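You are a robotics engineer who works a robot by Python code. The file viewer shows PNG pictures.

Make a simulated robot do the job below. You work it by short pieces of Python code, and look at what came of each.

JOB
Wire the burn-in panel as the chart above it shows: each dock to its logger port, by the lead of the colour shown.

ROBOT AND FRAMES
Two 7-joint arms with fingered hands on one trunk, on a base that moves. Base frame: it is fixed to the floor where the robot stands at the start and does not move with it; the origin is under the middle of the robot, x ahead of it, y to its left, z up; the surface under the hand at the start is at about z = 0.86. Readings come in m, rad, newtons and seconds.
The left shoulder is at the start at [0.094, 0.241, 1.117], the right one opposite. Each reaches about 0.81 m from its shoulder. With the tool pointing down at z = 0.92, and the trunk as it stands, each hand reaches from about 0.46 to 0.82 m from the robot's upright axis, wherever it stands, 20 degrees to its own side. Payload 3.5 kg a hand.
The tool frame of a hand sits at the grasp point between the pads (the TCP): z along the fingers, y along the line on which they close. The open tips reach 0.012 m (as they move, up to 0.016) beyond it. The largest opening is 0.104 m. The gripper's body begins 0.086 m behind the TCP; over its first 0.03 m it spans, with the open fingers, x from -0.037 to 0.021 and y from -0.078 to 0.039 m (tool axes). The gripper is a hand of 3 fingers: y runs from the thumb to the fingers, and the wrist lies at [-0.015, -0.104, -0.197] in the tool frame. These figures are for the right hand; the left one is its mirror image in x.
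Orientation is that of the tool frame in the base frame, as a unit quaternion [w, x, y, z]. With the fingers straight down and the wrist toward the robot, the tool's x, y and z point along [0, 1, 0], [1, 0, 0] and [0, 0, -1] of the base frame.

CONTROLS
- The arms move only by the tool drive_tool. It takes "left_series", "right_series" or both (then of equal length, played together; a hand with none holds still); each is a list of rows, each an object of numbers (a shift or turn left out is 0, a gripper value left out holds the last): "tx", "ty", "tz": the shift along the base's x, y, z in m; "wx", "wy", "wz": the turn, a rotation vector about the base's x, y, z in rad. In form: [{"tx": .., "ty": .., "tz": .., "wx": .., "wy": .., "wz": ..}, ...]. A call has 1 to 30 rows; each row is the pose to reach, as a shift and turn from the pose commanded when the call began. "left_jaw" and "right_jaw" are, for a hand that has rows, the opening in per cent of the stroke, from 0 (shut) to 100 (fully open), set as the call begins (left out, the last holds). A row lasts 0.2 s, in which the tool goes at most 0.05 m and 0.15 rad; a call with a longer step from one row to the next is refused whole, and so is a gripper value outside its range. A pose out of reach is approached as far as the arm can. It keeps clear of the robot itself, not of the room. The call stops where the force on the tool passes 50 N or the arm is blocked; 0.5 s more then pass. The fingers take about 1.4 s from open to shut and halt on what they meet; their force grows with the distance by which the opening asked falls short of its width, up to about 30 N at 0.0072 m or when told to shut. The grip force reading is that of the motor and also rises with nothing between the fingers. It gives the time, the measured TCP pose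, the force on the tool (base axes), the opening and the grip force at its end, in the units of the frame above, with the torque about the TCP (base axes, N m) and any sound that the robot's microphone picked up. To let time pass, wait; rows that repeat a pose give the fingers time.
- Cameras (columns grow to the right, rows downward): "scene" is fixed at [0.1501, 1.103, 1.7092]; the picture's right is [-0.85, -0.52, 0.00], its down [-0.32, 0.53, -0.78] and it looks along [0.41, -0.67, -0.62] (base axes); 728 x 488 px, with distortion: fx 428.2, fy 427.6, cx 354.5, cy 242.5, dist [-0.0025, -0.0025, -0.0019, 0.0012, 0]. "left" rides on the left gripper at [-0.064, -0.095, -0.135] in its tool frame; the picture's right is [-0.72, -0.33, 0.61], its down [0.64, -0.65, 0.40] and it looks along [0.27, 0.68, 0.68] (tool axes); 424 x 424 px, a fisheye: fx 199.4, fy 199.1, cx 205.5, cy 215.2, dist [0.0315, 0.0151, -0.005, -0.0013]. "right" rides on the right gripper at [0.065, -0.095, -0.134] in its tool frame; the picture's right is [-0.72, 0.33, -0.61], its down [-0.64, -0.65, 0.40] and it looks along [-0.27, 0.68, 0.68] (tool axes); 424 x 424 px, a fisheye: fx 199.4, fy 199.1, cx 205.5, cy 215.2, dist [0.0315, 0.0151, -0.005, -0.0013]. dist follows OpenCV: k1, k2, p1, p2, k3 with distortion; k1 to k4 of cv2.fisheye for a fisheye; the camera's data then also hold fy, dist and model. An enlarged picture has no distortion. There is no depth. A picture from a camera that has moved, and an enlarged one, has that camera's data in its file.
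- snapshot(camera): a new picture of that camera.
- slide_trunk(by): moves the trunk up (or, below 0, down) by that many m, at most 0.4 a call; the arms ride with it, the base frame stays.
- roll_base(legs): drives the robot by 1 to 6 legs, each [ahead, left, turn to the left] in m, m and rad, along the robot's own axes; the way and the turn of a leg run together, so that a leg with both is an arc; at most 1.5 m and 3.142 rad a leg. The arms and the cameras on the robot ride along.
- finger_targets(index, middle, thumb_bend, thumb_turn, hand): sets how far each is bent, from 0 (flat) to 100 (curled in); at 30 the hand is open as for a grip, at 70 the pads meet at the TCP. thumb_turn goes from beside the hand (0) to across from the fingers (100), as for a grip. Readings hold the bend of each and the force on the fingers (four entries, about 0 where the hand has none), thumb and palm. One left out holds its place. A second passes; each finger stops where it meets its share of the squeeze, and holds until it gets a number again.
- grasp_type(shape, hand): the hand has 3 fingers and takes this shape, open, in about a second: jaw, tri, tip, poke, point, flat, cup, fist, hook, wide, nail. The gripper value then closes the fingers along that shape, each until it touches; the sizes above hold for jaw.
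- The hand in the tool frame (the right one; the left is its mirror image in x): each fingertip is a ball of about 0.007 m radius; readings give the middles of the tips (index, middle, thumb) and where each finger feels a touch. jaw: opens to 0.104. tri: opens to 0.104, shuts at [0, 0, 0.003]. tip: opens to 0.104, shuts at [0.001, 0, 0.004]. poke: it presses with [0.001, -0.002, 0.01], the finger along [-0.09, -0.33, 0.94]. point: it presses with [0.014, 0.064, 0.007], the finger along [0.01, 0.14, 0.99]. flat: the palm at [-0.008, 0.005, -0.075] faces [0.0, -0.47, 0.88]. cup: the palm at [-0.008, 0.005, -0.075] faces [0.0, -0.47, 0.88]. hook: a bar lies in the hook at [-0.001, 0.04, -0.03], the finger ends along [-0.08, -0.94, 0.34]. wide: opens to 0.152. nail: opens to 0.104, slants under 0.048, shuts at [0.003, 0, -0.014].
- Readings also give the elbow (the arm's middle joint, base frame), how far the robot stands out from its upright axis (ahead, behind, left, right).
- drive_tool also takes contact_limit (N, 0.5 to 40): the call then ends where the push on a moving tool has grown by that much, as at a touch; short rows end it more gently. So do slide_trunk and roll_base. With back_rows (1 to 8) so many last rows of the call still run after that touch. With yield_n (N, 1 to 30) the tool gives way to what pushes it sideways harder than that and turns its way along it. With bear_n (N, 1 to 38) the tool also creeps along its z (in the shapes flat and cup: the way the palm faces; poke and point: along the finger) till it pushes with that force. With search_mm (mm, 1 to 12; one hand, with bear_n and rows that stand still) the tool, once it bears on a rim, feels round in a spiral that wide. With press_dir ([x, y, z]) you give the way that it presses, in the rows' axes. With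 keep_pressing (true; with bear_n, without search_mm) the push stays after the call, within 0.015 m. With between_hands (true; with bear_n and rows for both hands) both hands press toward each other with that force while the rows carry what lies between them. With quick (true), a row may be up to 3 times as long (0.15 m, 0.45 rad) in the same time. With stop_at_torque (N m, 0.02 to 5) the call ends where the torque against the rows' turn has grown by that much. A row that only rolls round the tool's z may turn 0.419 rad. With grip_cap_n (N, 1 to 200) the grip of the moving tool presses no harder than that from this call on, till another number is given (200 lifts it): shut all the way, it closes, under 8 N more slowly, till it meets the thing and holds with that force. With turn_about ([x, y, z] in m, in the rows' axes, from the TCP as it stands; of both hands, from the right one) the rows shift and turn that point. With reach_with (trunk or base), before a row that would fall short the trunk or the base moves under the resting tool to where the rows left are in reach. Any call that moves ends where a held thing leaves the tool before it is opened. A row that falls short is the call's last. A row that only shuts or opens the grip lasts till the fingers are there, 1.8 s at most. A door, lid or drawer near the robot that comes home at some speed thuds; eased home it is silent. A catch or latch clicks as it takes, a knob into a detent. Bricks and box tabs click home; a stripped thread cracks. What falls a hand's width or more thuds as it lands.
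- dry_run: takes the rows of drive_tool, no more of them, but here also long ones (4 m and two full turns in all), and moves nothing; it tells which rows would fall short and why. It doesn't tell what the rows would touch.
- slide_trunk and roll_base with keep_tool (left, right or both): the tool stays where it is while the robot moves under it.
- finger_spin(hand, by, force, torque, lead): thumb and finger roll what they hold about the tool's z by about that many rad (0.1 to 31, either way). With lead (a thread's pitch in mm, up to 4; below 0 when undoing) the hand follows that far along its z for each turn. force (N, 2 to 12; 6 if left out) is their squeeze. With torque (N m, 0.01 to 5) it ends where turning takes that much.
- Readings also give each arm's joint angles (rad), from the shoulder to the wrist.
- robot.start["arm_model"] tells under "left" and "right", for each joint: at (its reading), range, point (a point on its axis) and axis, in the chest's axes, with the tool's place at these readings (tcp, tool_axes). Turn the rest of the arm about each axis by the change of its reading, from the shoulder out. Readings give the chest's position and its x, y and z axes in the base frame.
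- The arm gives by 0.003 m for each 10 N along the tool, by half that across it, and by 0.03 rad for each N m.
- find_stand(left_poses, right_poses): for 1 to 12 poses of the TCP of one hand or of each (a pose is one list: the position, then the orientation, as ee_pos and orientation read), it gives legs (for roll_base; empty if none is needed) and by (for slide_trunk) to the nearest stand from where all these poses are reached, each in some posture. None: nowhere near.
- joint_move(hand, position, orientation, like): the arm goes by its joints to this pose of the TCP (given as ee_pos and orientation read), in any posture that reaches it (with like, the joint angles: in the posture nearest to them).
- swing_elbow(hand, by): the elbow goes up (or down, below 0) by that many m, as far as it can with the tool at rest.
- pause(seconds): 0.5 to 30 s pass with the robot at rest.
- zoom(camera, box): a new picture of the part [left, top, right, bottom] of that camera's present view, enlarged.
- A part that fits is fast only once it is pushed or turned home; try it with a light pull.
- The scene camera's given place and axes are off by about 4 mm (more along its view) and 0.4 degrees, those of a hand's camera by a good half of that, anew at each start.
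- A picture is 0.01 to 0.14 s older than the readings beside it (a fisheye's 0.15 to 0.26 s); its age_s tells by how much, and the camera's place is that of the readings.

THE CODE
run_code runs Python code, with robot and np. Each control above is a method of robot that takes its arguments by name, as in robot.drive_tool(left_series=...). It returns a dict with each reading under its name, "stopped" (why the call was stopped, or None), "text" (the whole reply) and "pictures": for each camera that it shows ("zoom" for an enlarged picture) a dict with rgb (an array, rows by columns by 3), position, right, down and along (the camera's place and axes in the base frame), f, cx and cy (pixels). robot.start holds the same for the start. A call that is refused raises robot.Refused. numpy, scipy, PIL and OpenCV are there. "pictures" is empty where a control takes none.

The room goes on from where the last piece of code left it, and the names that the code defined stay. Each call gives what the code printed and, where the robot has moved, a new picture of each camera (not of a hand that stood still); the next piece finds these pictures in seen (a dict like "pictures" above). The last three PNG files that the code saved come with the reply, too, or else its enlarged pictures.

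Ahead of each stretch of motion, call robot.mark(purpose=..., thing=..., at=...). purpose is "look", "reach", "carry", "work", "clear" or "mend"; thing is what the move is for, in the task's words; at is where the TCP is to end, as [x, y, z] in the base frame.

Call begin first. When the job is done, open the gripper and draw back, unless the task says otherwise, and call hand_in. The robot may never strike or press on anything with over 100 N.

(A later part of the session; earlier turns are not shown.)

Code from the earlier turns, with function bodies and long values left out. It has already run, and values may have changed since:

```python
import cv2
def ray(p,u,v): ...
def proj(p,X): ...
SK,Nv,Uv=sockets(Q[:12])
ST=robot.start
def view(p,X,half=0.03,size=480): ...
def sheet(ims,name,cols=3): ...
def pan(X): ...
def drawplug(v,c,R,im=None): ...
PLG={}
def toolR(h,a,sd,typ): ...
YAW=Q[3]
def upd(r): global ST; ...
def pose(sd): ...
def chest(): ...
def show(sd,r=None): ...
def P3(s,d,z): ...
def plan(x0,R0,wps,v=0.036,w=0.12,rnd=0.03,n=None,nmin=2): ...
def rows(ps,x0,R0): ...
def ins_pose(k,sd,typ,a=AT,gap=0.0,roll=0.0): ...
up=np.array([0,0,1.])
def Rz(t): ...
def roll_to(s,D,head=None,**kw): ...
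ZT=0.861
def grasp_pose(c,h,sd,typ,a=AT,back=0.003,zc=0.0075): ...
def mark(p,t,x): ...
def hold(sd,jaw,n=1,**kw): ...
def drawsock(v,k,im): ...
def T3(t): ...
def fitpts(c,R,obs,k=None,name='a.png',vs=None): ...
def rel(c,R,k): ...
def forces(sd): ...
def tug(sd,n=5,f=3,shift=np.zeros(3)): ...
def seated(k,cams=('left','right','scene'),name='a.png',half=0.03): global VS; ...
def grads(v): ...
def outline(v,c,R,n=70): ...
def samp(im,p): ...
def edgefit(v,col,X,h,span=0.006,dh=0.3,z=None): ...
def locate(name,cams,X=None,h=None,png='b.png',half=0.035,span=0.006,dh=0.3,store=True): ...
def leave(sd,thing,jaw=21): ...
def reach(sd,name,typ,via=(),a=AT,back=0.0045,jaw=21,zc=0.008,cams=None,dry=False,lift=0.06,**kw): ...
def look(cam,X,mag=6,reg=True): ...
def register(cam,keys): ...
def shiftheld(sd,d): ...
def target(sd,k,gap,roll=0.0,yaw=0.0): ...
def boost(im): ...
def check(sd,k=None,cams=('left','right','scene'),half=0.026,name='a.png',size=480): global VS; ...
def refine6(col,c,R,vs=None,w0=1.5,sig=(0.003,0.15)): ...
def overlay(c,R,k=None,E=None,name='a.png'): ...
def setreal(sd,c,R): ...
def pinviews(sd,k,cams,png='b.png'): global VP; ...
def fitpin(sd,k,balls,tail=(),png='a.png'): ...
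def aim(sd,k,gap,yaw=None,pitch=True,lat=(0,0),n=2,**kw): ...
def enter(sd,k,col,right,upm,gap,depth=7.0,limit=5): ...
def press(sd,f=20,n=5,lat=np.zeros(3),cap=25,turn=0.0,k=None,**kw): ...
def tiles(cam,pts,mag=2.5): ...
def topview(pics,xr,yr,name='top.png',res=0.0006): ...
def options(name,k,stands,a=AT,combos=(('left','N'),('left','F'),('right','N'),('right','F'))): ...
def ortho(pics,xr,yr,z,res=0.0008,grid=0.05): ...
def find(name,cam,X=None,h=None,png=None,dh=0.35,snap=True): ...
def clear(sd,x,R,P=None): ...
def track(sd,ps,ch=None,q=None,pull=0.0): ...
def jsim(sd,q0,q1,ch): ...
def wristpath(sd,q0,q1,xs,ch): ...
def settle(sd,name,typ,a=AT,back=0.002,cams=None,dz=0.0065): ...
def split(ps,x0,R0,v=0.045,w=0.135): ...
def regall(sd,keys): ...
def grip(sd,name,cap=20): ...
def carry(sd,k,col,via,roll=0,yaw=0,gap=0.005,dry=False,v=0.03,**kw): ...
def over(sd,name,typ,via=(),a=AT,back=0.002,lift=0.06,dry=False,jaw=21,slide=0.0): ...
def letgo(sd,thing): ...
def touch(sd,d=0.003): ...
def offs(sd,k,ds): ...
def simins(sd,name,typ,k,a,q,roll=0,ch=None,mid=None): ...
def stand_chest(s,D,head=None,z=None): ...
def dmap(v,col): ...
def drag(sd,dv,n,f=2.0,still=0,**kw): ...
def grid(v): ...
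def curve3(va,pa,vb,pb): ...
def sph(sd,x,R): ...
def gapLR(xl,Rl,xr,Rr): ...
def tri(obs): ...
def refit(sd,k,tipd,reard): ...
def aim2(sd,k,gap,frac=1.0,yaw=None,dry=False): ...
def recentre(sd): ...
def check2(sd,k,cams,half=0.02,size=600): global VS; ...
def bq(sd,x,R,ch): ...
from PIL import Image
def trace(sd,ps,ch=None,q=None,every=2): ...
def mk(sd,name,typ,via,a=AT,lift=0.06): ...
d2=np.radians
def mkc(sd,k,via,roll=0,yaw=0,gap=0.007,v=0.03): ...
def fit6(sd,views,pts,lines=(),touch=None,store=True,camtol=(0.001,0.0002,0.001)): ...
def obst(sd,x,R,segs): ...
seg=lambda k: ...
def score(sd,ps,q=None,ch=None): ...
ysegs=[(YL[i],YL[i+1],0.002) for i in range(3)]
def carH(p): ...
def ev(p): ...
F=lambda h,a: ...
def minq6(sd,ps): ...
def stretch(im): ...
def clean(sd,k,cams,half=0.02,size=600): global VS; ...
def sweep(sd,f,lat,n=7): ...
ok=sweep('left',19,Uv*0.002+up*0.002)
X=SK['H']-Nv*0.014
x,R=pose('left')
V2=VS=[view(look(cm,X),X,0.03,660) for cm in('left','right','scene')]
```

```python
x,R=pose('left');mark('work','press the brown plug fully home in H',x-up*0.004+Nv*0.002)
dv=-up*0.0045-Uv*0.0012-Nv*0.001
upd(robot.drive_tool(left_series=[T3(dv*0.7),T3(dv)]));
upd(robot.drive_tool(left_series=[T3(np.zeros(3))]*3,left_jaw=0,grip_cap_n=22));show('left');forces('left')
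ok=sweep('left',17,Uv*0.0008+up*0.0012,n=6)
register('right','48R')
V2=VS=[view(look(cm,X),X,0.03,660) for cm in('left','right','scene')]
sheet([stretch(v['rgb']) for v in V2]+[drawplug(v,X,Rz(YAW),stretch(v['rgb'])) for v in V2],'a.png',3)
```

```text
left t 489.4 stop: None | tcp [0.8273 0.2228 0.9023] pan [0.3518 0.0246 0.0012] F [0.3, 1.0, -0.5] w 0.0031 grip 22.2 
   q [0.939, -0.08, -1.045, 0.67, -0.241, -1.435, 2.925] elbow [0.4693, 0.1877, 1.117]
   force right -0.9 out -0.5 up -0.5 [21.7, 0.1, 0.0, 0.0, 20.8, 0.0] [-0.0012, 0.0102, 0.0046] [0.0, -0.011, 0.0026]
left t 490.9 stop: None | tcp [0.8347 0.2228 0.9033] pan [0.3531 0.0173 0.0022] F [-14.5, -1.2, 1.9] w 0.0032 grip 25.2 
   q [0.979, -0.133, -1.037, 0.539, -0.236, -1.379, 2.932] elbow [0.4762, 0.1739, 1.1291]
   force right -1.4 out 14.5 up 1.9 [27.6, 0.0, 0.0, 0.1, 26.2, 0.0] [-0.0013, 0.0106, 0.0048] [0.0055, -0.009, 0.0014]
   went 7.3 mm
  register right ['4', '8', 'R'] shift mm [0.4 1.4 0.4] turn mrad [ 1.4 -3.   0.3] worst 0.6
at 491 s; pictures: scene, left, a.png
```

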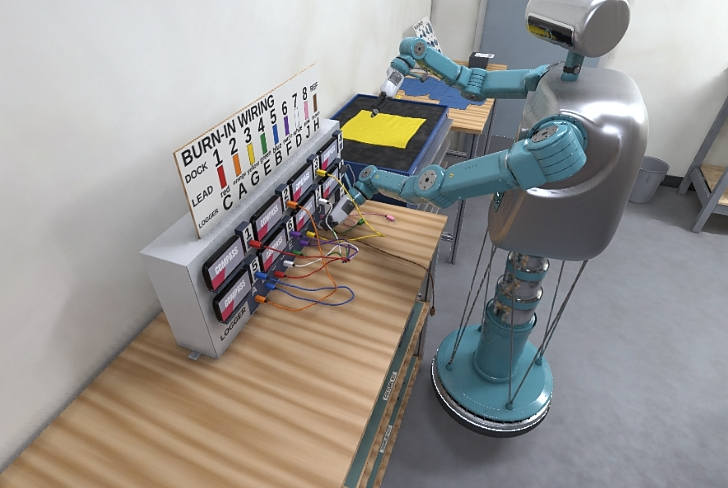

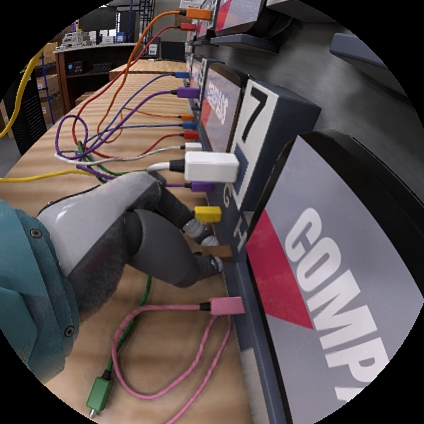

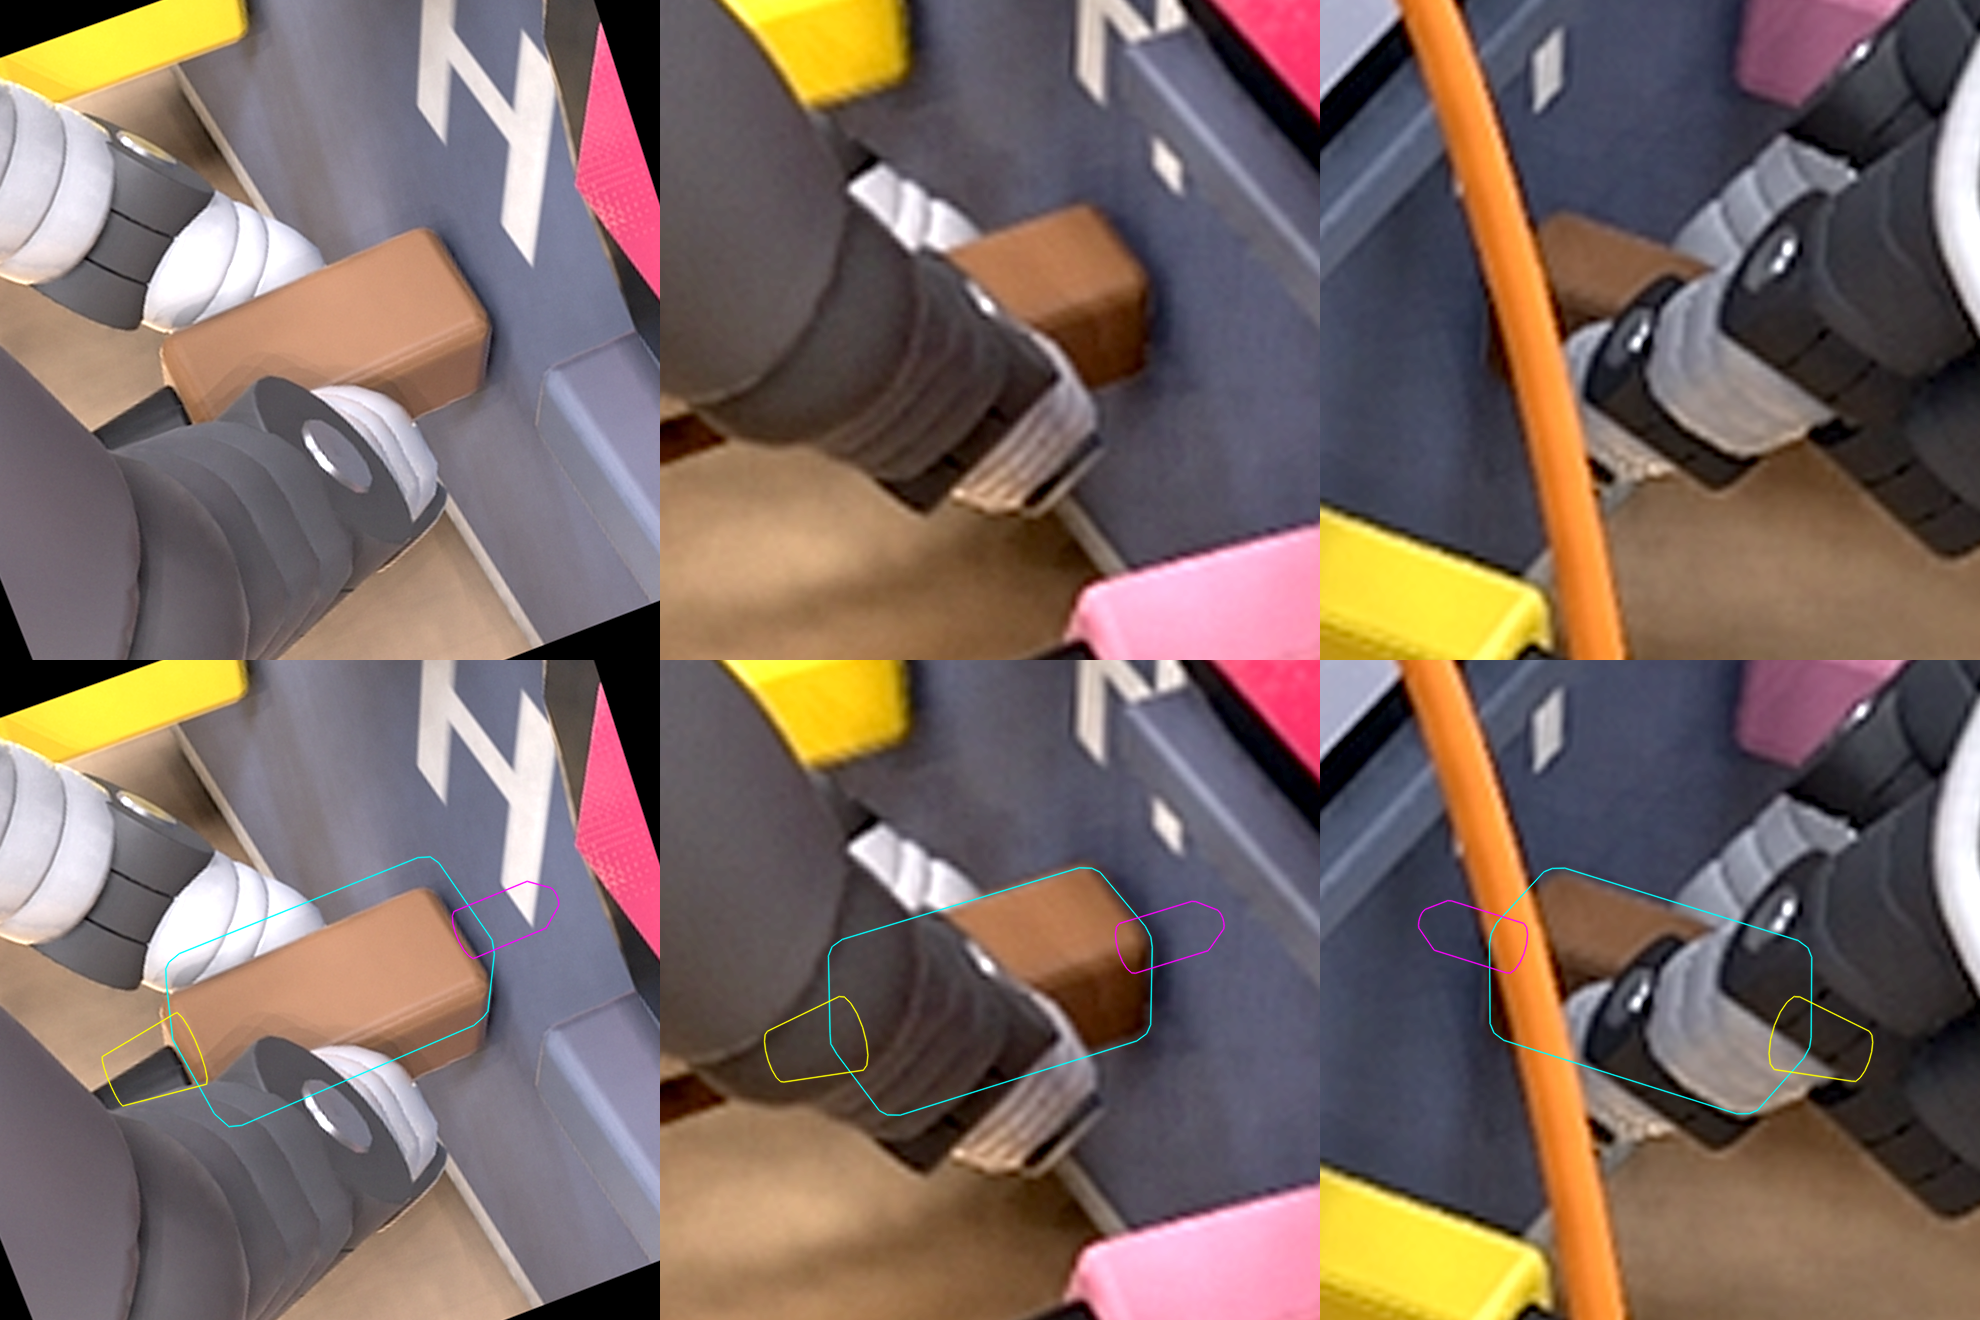

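```python
mark('work','light pull on the brown plug in H',pose('left')[0]-Nv*0.006)
tug('left',n=3,f=2.0)
xp=P3(0.08,0.27,ZT+0.19);mark('clear','brown plug in H',xp)
hold('left',19);x,R=pose('left')
W=[(x-Nv*0.028+up*0.018+Uv*0.004,R),(P3(0.405,0.078,ZT+0.08),F(8,46)),(P3(0.44,0.115,ZT+0.165),F(-28,44)),(P3(0.34,0.22,ZT+0.21),F(-58,16)),(P3(0.2,0.2,ZT+0.22),F(-72,35)),(xp,F(-80,40))]
ps=split(plan(x,R,W,v=0.036,rnd=0.03),x,R,w=0.148);print(len(ps),minq6('left',ps));track('left',ps)
print([min(o[0] for o in obst('left',a,b_,ysegs)) for a,b_ in ps[::2]],[obst('left',a,b_,[seg('7')])[0][0] for a,b_ in ps[:8]])
print(robot.dry_run(left_series=rows(ps,x,R))['text'][:200])
register('right','48R');seated('H',name='a.png')
```

```text
left t 491.8 stop: None | tcp [0.8323 0.2223 0.9046] pan [0.3532 0.0198 0.0035] F [7.4, 2.5, -2.5] w 0.0029 grip 25.3 
   q [0.942, -0.082, -1.038, 0.667, -0.248, -1.431, 2.922] elbow [0.4668, 0.1883, 1.1174]
   force right -1.2 out -7.7 up -2.5 [25.6, 0.0, 0.1, 0.0, 24.9, 0.0] [-0.0013, 0.0106, 0.0048] [0.0034, -0.0098, 0.0015]
   mean [-0.86, 1.11, 0.01]
left t 493.9 stop: None | tcp [0.8325 0.2225 0.9053] pan [0.353  0.0195 0.0042] F [-0.5, -0.8, -0.7] w 0.0219 grip 0.1 
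   q [0.948, -0.089, -1.037, 0.649, -0.248, -1.421, 2.923] elbow [0.4678, 0.1832, 1.1194]
   fingers [0.1, 0.1, 0.1, 0.0, 0.0, 0.0] [[0.0003, 0.0169, 0.0038], [0.0093, -0.0044, -0.0468], [-0.0005, -0.0173, 0.003]]
24 (np.float64(0.46), np.float64(0.43), np.float64(0.1), array([ 0.77,  1.7 , -1.17,  1.69,  2.7 , -0.63, -0.52]))
  track: err 0.0000 margin 0.10 (end 0.16) elbow z 1.088 panel 0.018 bench 0.045 [ 0.77  1.7  -1.17  1.69  2.7  -0.63 -0.52]
[0.045, 0.045, 0.032, 0.022, 0.024, 0.019, 0.025, 0.053, 0.08, 0.136, 0.191, 0.236] [0.019, 0.035, 0.036, 0.033, 0.027, 0.028, 0.035, 0.046]
every row is in reach
left fingertips at the last pose, as now bent (base frame): [[0.551, 0.447, 1.046], [0.524, 0.482, 1.08], [0.517, 0.441, 1.047]]
  register right ['4', '8', 'R'] shift mm [-0.3  2.2 -0.4] turn mrad [ 2.5 -0.9  1. ] worst 0.4
at 494 s; pictures: scene, left, a.png
```

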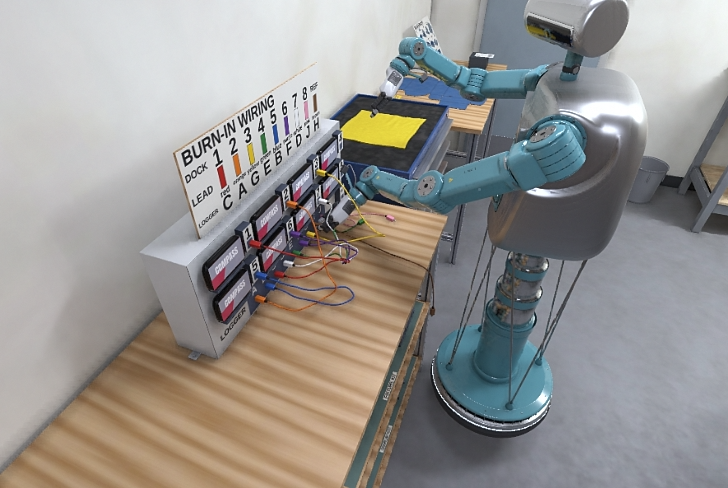

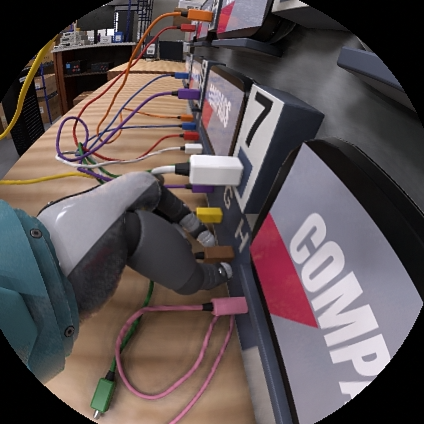

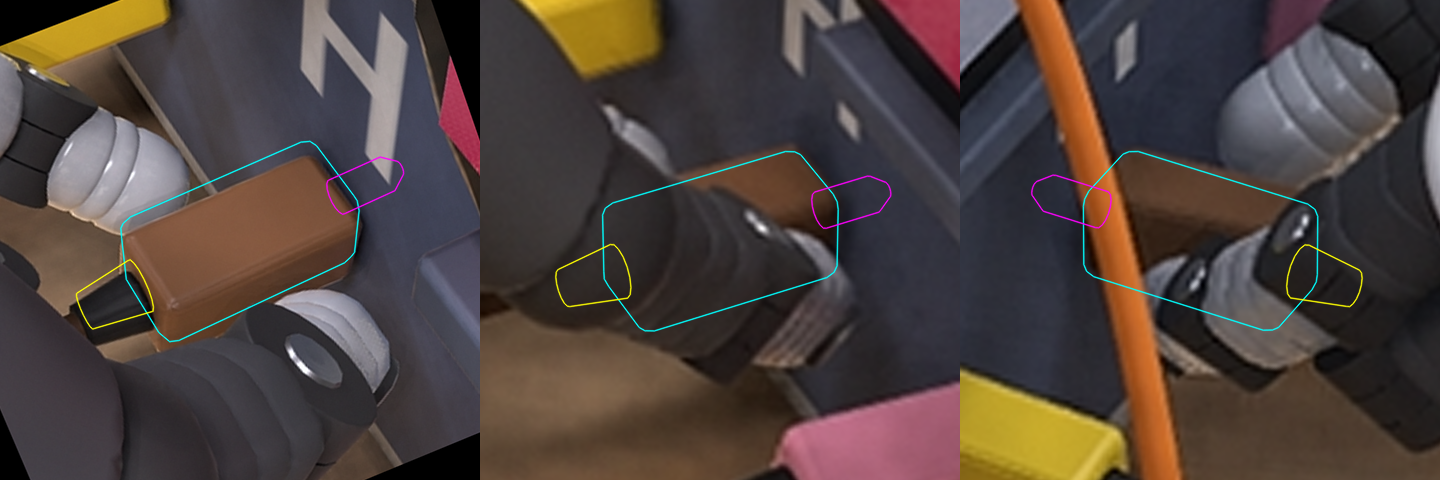

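```python
W[-1]=(xp,F(-74,36));ps=split(plan(x,R,W,v=0.036,rnd=0.03),x,R,w=0.148)
upd(robot.drive_tool(left_series=rows(ps,x,R)));show('left')
z=robot.zoom(camera='scene',box=[290,160,450,320])['pictures']['zoom'];Image.fromarray(z['rgb']).save('b.png')
register('right','48R')
X=P3(0.42,0.18,ZT+0.03);v=view(look('right',X,2),X,0.24,900);Image.fromarray(v['rgb']).save('c.png')
X=P3(0.49,0.15,ZT+0.012);V2=[view(look(cm,X),X,0.04,600) for cm in('right','scene','left')];sheet([v['rgb'] for v in V2],'a.png',3)
```

```text
left t 499.1 stop: None | tcp [0.5335 0.4462 1.0487] pan [0.0804 0.2747 0.1476] F [-0.1, -0.1, 0.4] w 0.0209 grip 0.3 
   q [0.956, 1.77, -1.337, 1.841, 2.466, -0.461, -0.281] elbow [0.1508, 0.4872, 1.3202]
  register right ['4', '8', 'R'] shift mm [-0.1  2.1 -0.8] turn mrad [ 2.6 -0.3  1. ] worst 0.4
at 499 s; pictures: scene, left, b.png, c.png, a.png
```

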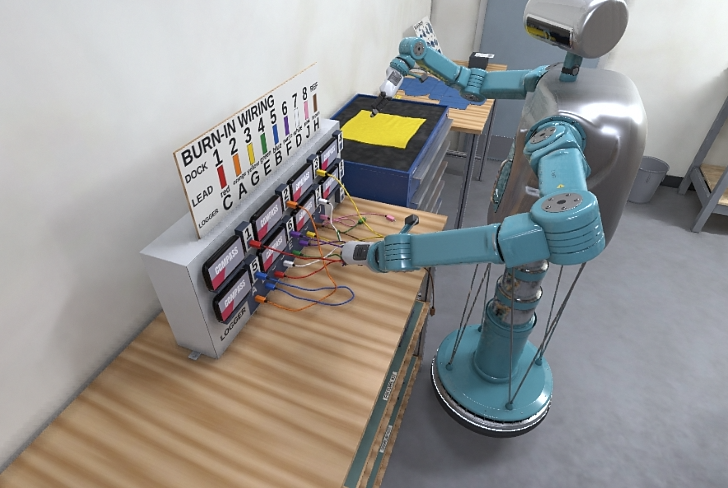

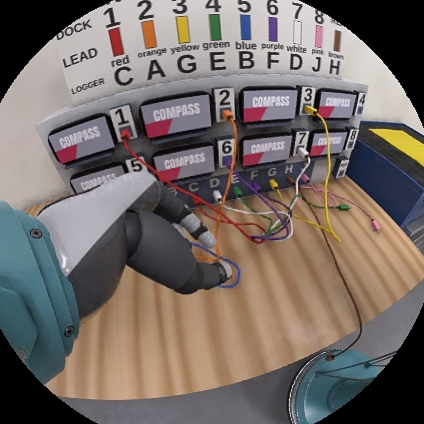

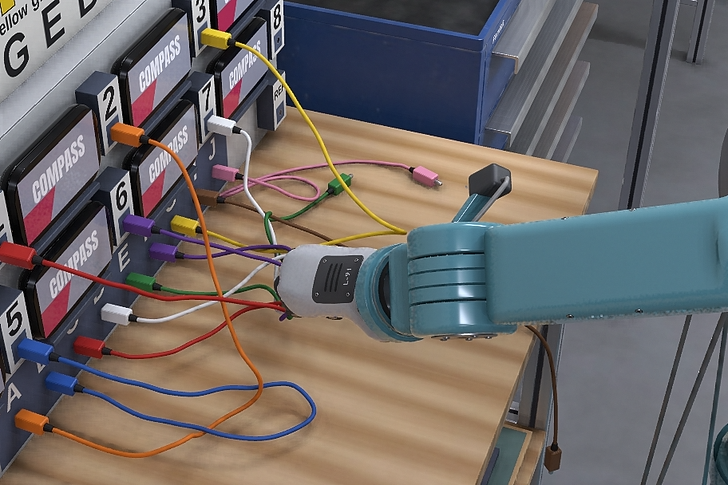

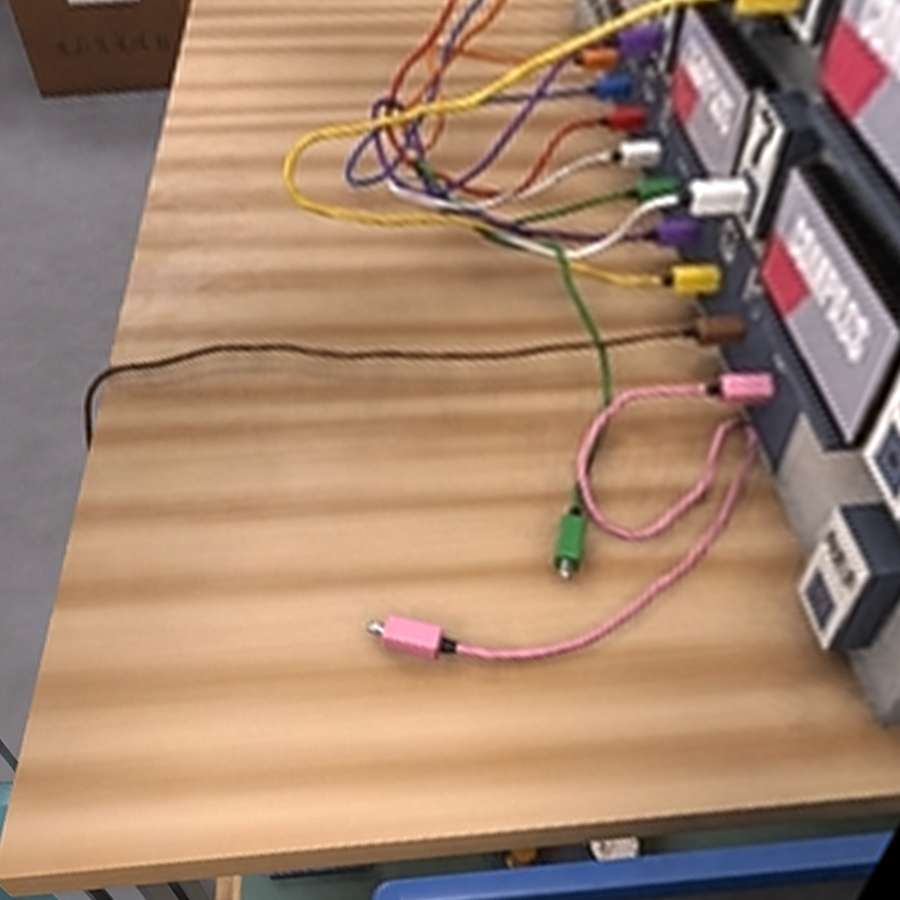

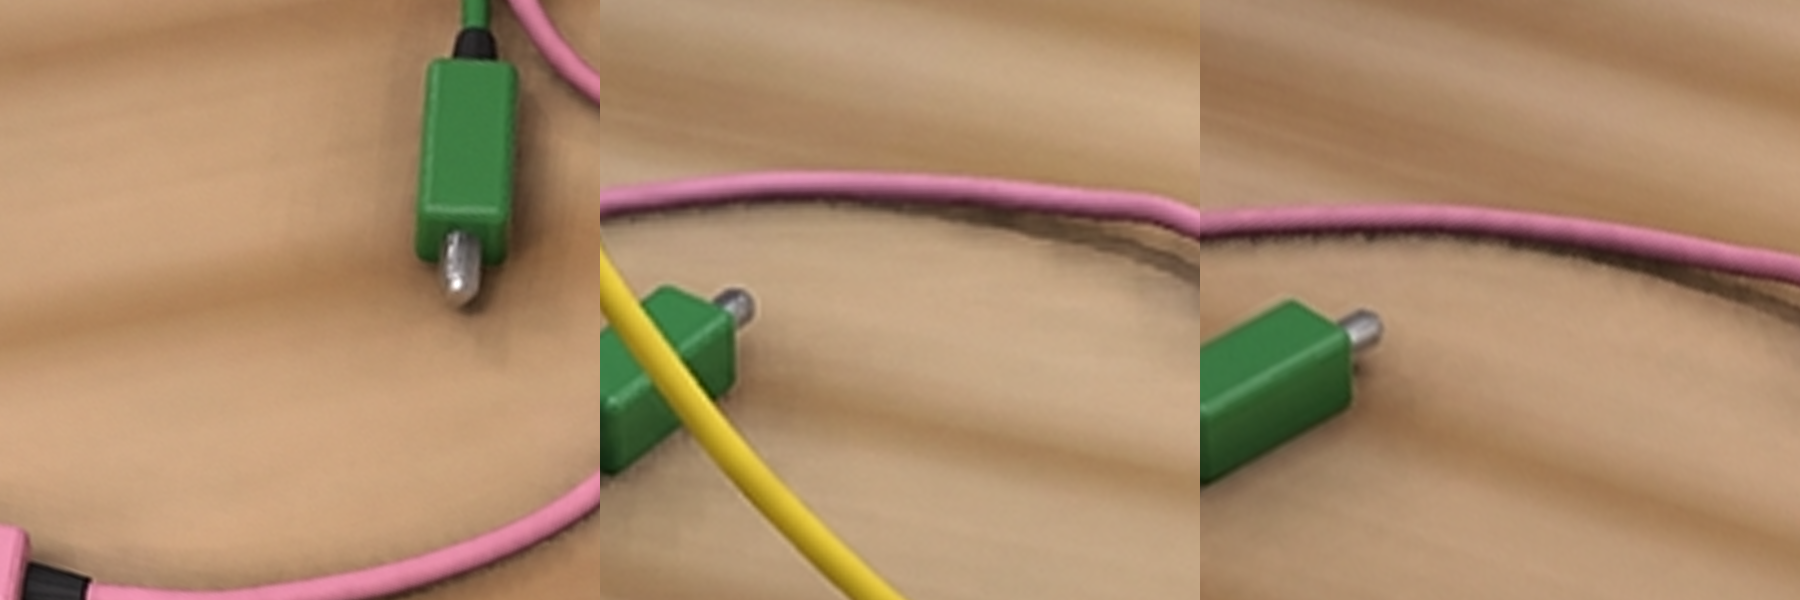

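```python
X=P3(0.468,0.135,ZT+0.006)
ims=find('green2','scene',X[:2],-100,dh=0.4)
ims+=locate('green2',('right','left'),png=None,store=False,span=0.006,dh=0.3)
ims+=find('pink2','scene',snap=False,dh=0.2)
sheet(ims,'a.png',4)
for n in('green2','pink2'):print(n,PLG[n][0],pan(PLG[n][0]),np.degrees(PLG[n][1]))
# triangulate cables between the right and the left camera pictures
def tri(obs):
    M=np.zeros((3,3));b=np.zeros(3)
    for v,uv in obs:
        o,d=ray(v,*uv);d=d/np.linalg.norm(d);Pm=np.eye(3)-np.outer(d,d);M+=Pm;b+=Pm@o
    return np.linalg.solve(M,b)
Xc=P3(0.42,0.18,ZT+0.05);VR=view(look('right',Xc,2),Xc,0.24,900);VL=view(look('left',Xc,2),Xc,0.24,900)
sheet([VR['rgb'],VL['rgb']],'b.png',2)
for a in(24,30,38):
    xg,Rg=grasp_pose(*PLG['green2'],'right','N',d2(a));xi,Ri=ins_pose('4','right','N',d2(a))
    print(a,bq('right',xg,Rg,chest()),np.round(clear('right',xg,Rg),3),obst('right',xg,Rg,ysegs),'|',bq('right',xi,Ri,chest()),np.round(clear('right',xi,Ri),3))
```

```text
green2 scene [0.7525 0.0843 0.867 ] -98.5 deg, err 0.14, edges 0.47
   green2 right [0.7525 0.0915 0.867 ] -97.3 deg, err 0.13, edges 1.00
   green2 left [0.7467 0.0951 0.867 ] -96.8 deg, err 0.13, edges 1.00
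   pink2 scene [0.6781 0.0271 0.867 ] 169.0 deg, err 0.05, edges 1.00
green2 [0.7525 0.0843 0.867 ] [ 0.475   0.1225 -0.0341] -98.45601766649908
pink2 [0.6781 0.0271 0.867 ] [ 0.5184  0.2058 -0.0341] 169.00829905797096
24 -- [0.061 0.018] [(0.038, 9), (-0.005, 10), (0.004, 10)] | 0.68 [ 1.75  0.28 -1.84  1.08  2.1  -0.71 -1.11] [0.004 0.246]
30 -- [0.059 0.017] [(0.027, 9), (-0.009, 11), (0.009, 10)] | 0.72 [ 1.39  0.32 -1.2   1.22  1.38 -0.96 -0.95] [0.006 0.245]
38 -- [0.057 0.015] [(0.022, 9), (-0.016, 9), (0.017, 11)] | 0.79 [ 1.36  0.39 -1.24  1.37  1.24 -0.85 -0.86] [0.006 0.243]
at 499 s; pictures: a.png, b.png
```

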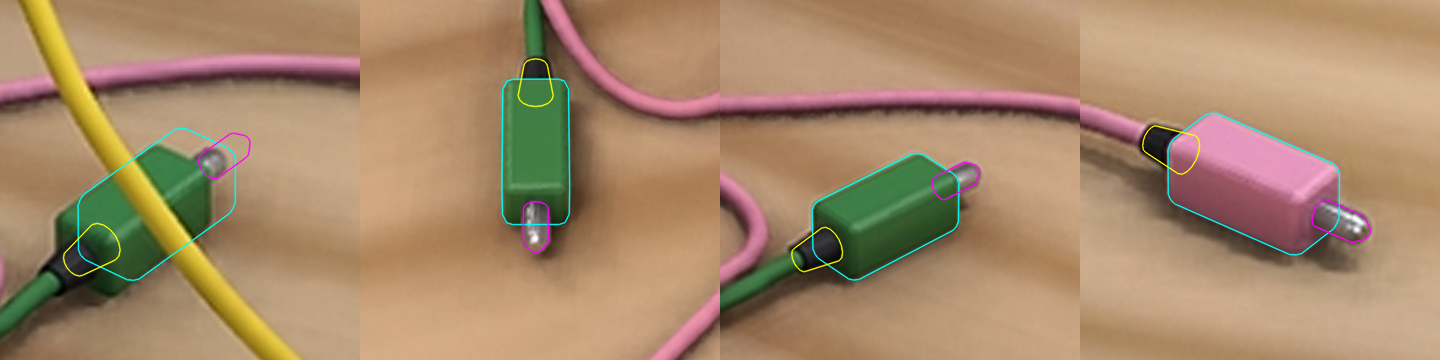

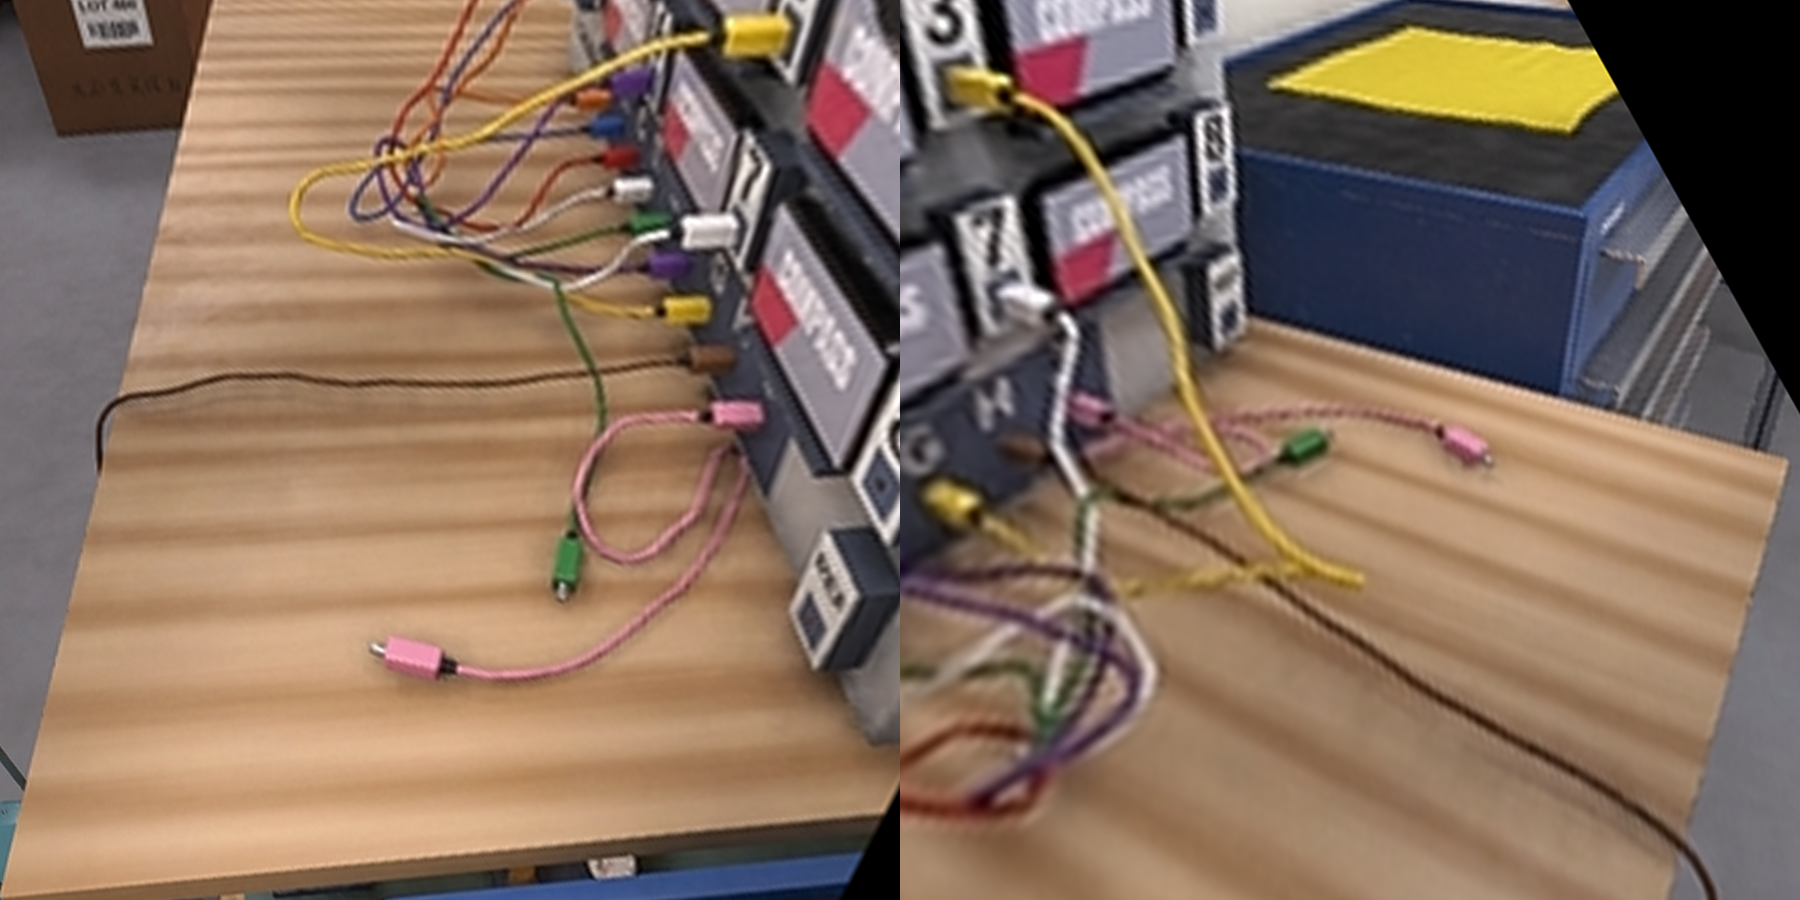

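```python
PLG['green2']=(np.array([0.7520,0.0912,0.867]),d2(-97.3))
ypts=[((738,36),(1010-900,95)),((600,68),(1090-900,160)),((490,132),(1185-900,375)),((385,160),(1270-900,535)),((297,205),(1362-900,580))]
YL=[tri([(VR,a),(VL,b)]) for a,b in ypts];print([(pan(p)+[0,0,0.04]).round(3) for p in YL])
ysegs=[(YL[i],YL[i+1],0.002) for i in range(4)]
sts=(0.30,0.35,0.40,0.45,0.516)
for a in(12,18,24,30):
    xg,Rg=grasp_pose(*PLG['green2'],'right','N',d2(a));xi,Ri=ins_pose('4','right','N',d2(a))
    print(a,[bq('right',xg,Rg,stand_chest(s,0.664))[:5] for s in sts],obst('right',xg,Rg,ysegs),'|',[bq('right',xi,Ri,stand_chest(s,0.664))[:5] for s in sts],np.round(clear('right',xi,Ri),3))
sts=(0.516,0.56,0.6,0.65)
for a in(18,24,30,38):
    xg,Rg=grasp_pose(*PLG['green2'],'left','F',d2(a));
    print('LF',a,[bq('left',xg,Rg,stand_chest(s,0.664))[:5] for s in sts],obst('left',xg,Rg,ysegs))
    for roll in(0,-0.3):
        xi,Ri=ins_pose('4','left','F',d2(a),roll=roll);print('     ',roll,[bq('left',xi,Ri,stand_chest(s,0.664))[:5] for s in sts],np.round(clear('left',xi,Ri),3))
sts=(0.30,0.35,0.40,0.45)
for a in(25,32,40):
    xg,Rg=grasp_pose(*PLG['pink2'],'right','F',d2(a));xi,Ri=ins_pose('8','right','F',d2(a))
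    print('pink',a,[bq('right',xg,Rg,stand_chest(s,0.664))[:5] for s in sts],np.round(clear('right',xg,Rg),3),'|',[bq('right',xi,Ri,stand_chest(s,0.664))[:5] for s in sts],np.round(clear('right',xi,Ri),3),obst('right',xi,Ri,[seg('4')]))
```

```text
[array([0.357, 0.047, 0.233]), array([0.341, 0.103, 0.217]), array([0.304, 0.158, 0.16 ]), array([0.267, 0.217, 0.129]), array([0.275, 0.26 , 0.113])]
12 ['0.54 ', '0.48 ', '0.35 ', '0.20 ', '--'] [(0.081, 9), (0.038, 10), (0.036, 10), (0.063, 10)] | ['0.23 ', '0.33 ', '0.36 ', '0.33 ', '0.17 '] [-0.004  0.248]
18 ['0.49 ', '0.42 ', '0.29 ', '0.10 ', '--'] [(0.066, 9), (0.035, 10), (0.029, 10), (0.052, 10)] | ['0.49 ', '0.56 ', '0.58 ', '0.56 ', '0.46 '] [0.001 0.247]
24 ['0.45 ', '0.36 ', '0.20 ', '--', '--'] [(0.055, 9), (0.032, 11), (0.028, 10), (0.046, 10)] | ['0.67 ', '0.73 ', '0.75 ', '0.73 ', '0.64 '] [0.004 0.246]
30 ['0.42 ', '0.28 ', '0.08 ', '--', '--'] [(0.048, 9), (0.016, 9), (0.018, 9), (0.045, 10)] | ['0.82 ', '0.87 ', '0.89 ', '0.87 ', '0.70 '] [0.006 0.245]
LF 18 ['0.70 ', '0.79 ', '0.84 ', '0.86 '] [(0.051, 9), (0.027, 9), (0.03, 9), (0.069, 9)]
      0 ['--', '--', '--', '0.31 '] [0.006 0.245]
      -0.3 ['--', '0.16 ', '0.36 ', '0.45 '] [0.006 0.234]
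LF 24 ['0.71 ', '0.80 ', '0.87 ', '0.85 '] [(0.046, 9), (0.008, 9), (0.01, 9), (0.051, 9)]
      0 ['--', '--', '0.18 ', '0.34 '] [0.006 0.243]
      -0.3 ['-0.01', '0.27 ', '0.42 ', '0.49 '] [0.006 0.233]
LF 30 ['0.72 ', '0.80 ', '0.80 ', '0.75 '] [(0.047, 9), (-0.009, 9), (-0.01, 9), (0.034, 9)]
      0 ['--', '0.06 ', '0.24 ', '0.37 '] [0.006 0.241]
      -0.3 ['0.13 ', '0.32 ', '0.46 ', '0.51 '] [0.006 0.231]
LF 38 ['0.69 ', '0.69 ', '0.67 ', '0.61 '] [(0.056, 9), (-0.026, 9), (-0.034, 9), (0.013, 9)]
      0 ['--', '0.13 ', '0.28 ', '0.39 '] [0.006 0.238]
      -0.3 ['0.18 ', '0.34 ', '0.48 ', '0.53 '] [0.006 0.228]
pink 25 ['0.46 ', '0.54 ', '0.57 ', '0.56 '] [0.079 0.015] | ['0.51 ', '0.48 ', '0.40 ', '0.21 '] [0.001 0.143] [(-0.004, 7)]
pink 32 ['0.10 ', '0.25 ', '0.31 ', '0.30 '] [0.06  0.012] | ['0.52 ', '0.49 ', '0.44 ', '0.27 '] [0.006 0.14 ] [(0.007, 7)]
pink 40 ['--', '--', '--', '--'] [0.05  0.009] | ['0.48 ', '0.49 ', '0.46 ', '0.30 '] [0.006 0.137] [(0.019, 7)]
at 499 s; pictures: none, as the robot has not moved
```

```python
aG=d2(23)
mark('reach','plug of the green lead',grasp_pose(*PLG['green2'],'right','N',aG)[0])
roll_to(0.35,0.664);show('left');show('right')
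Nn=lambda h,a:toolR(d2(h),d2(a),'right','N')
viaG=[(P3(0.52,0.15,ZT+0.2),Nn(-60,28))]
ps=mk('right','green2','N',viaG,a=aG,lift=0.07);print(len(ps),minq6('right',ps));track('right',ps)
print([min(o[0] for o in obst('right',a,b_,ysegs)) for a,b_ in ps])
xl,Rl=pose('left');print([gapLR(xl,Rl,a,b_)[0] for a,b_ in ps[::3]])
ims=find('green2','scene',snap=False,dh=0.2,png=None)+locate('green2',('right',),png=None,store=False,span=0.006,dh=0.3);sheet(ims,'a.png',2)
```

```text
base None [0.1955, 0.1148, 0.176] [ 0.3474  0.6655 -0.9011] chest [0.2208, 0.1187, 1.2974]
left t 500.9 stop: None | tcp [0.5086 0.6102 1.0497] pan [-0.0854  0.2705  0.1486] F [-0.1, -0.9, -0.2] w 0.0209 grip 0.1 
   q [0.955, 1.768, -1.333, 1.84, 2.461, -0.463, -0.274] elbow [0.1237, 0.6507, 1.3238]
right t 500.9 stop: None | tcp [0.7822 0.0803 1.1773] pan [0.4842 0.094  0.2762] F [-0.5, 0.1, -0.5] w 0.0236 grip 0.0 
   q [1.23, 0.599, -0.75, 1.599, 1.419, -1.321, -1.08] elbow [0.5504, -0.2243, 1.2102]
21 (np.float64(1.26), np.float64(0.16), np.float64(0.2), array([ 0.86,  0.04, -1.06,  1.11, -0.05, -1.61,  1.03]))
  track: err 0.0000 margin 0.20 (end 0.39) elbow z 1.095 panel 0.038 bench 0.028 [ 0.86  0.04 -1.06  1.11 -0.05 -1.61  1.03]
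[0.131, 0.127, 0.123, 0.119, 0.117, 0.116, 0.116, 0.118, 0.121, 0.121, 0.121, 0.122, 0.117, 0.109, 0.094, 0.078, 0.06, 0.028, 0.012, 0.016, 0.022]
[np.float64(0.549), np.float64(0.544), np.float64(0.543), np.float64(0.541), np.float64(0.487), np.float64(0.421), np.float64(0.389)]
   green2 scene [0.7535 0.0904 0.867 ] -97.1 deg, err 0.09, edges 0.90
   green2 right [0.7505 0.0897 0.867 ] -97.4 deg, err 0.13, edges 0.98
at 501 s; pictures: scene, right, left, a.png
```

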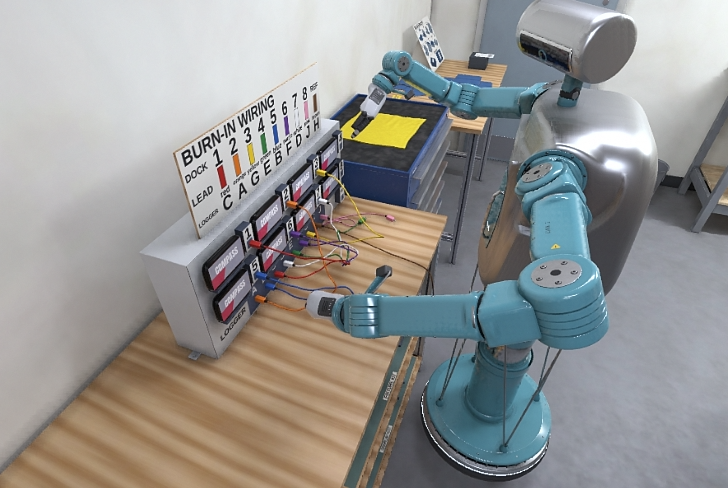

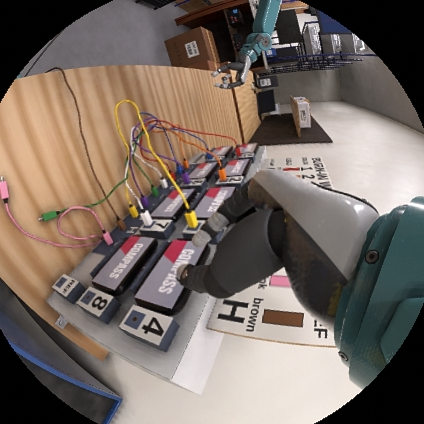

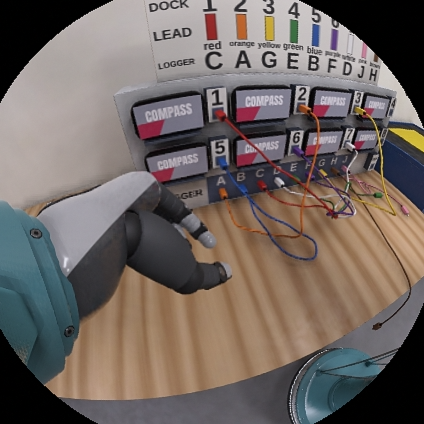

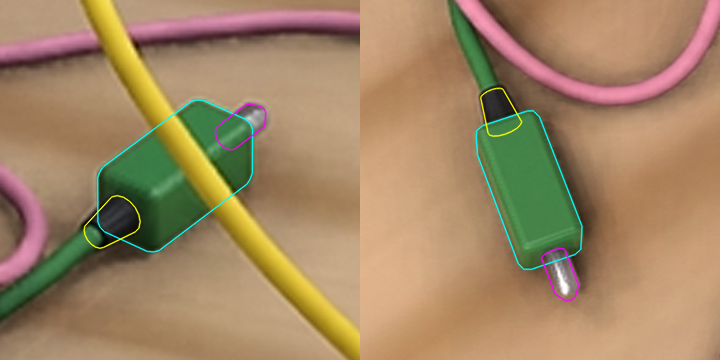

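```python
over('right','green2','N',via=[(P3(0.52,0.15,ZT+0.19),Nn(-65,26)),(P3(0.49,0.128,ZT+0.085),1.0)],a=aG,lift=0.04,jaw=20)
c,h=PLG['green2']
sheet([drawplug(v,c,Rz(h)) for v in[view(look(cm,c),c,0.035,480) for cm in('right','scene','left')]],'a.png',3)
```

```text
right t 505.5 stop: None | tcp [0.7533 0.0929 0.8801] pan [ 0.4667  0.1202 -0.021 ] F [-0.8, -0.1, 0.5] w 0.0206 grip 0.0 
   q [0.852, 0.03, -1.033, 1.103, -0.077, -1.607, 1.007] elbow [0.4986, -0.0561, 1.093]
at 506 s; pictures: scene, right, a.png
```

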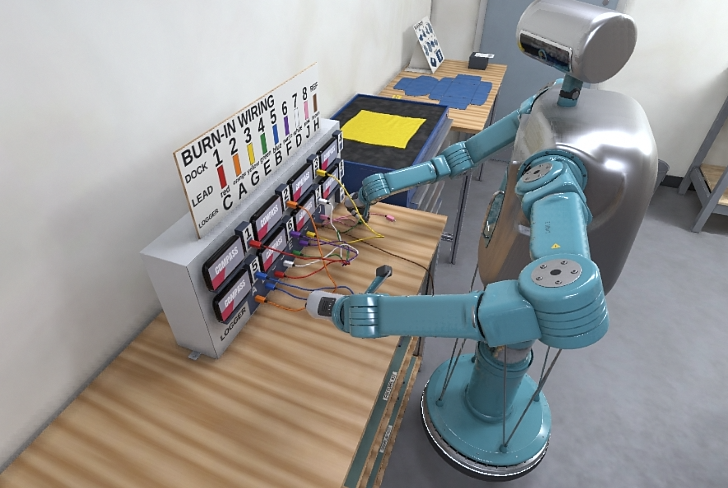

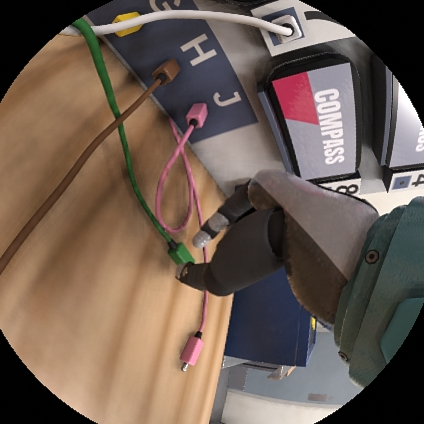

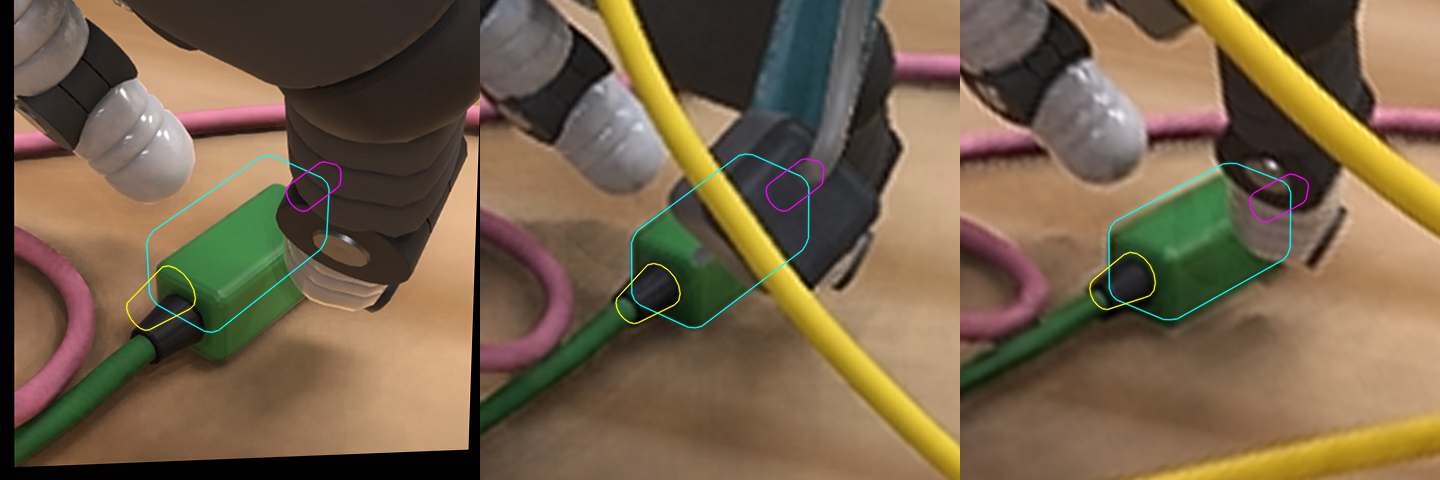

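```python
def tipview(sd,c,cams,R=None,half=0.035,size=560,name='a.png'):
    global VS
    x,Rt=pose(sd);T=np.array(ST[sd+'_fingertips']);ims=[];VS=[view(look(cm,c),c,half,size) for cm in cams]
    for v in VS:
        im=v['rgb'].copy()
        if R is not None: im=drawplug(v,c,R,im)
        for t in T[[0,2]]:
            P=x+Rt@t;uv=proj(v,P);r=v['f']*0.006/np.linalg.norm(P-v['position']);cv2.circle(im,tuple(int(a) for a in uv),int(r),(255,0,0),1)
        ims.append(im)
    sheet(ims,name,len(cams))
tipview('right',c,('right','scene','left'),Rz(h))
for v in VS: print([((proj(v,c+d*0.001)-proj(v,c))).round(1) for d in(Rz(h)[:,0],Rz(h)[:,1],up)])
```

```text
[array([ 5.1, -3.8]), array([-6.2, -3.1]), array([ 0. , -6.4])]
[array([ 4.9, -3.7]), array([-6.3, -2.9]), array([ 0. , -6.5])]
[array([ 5.2, -2.8]), array([-6.1, -2.4]), array([ 0. , -7.1])]
at 506 s; pictures: a.png
```

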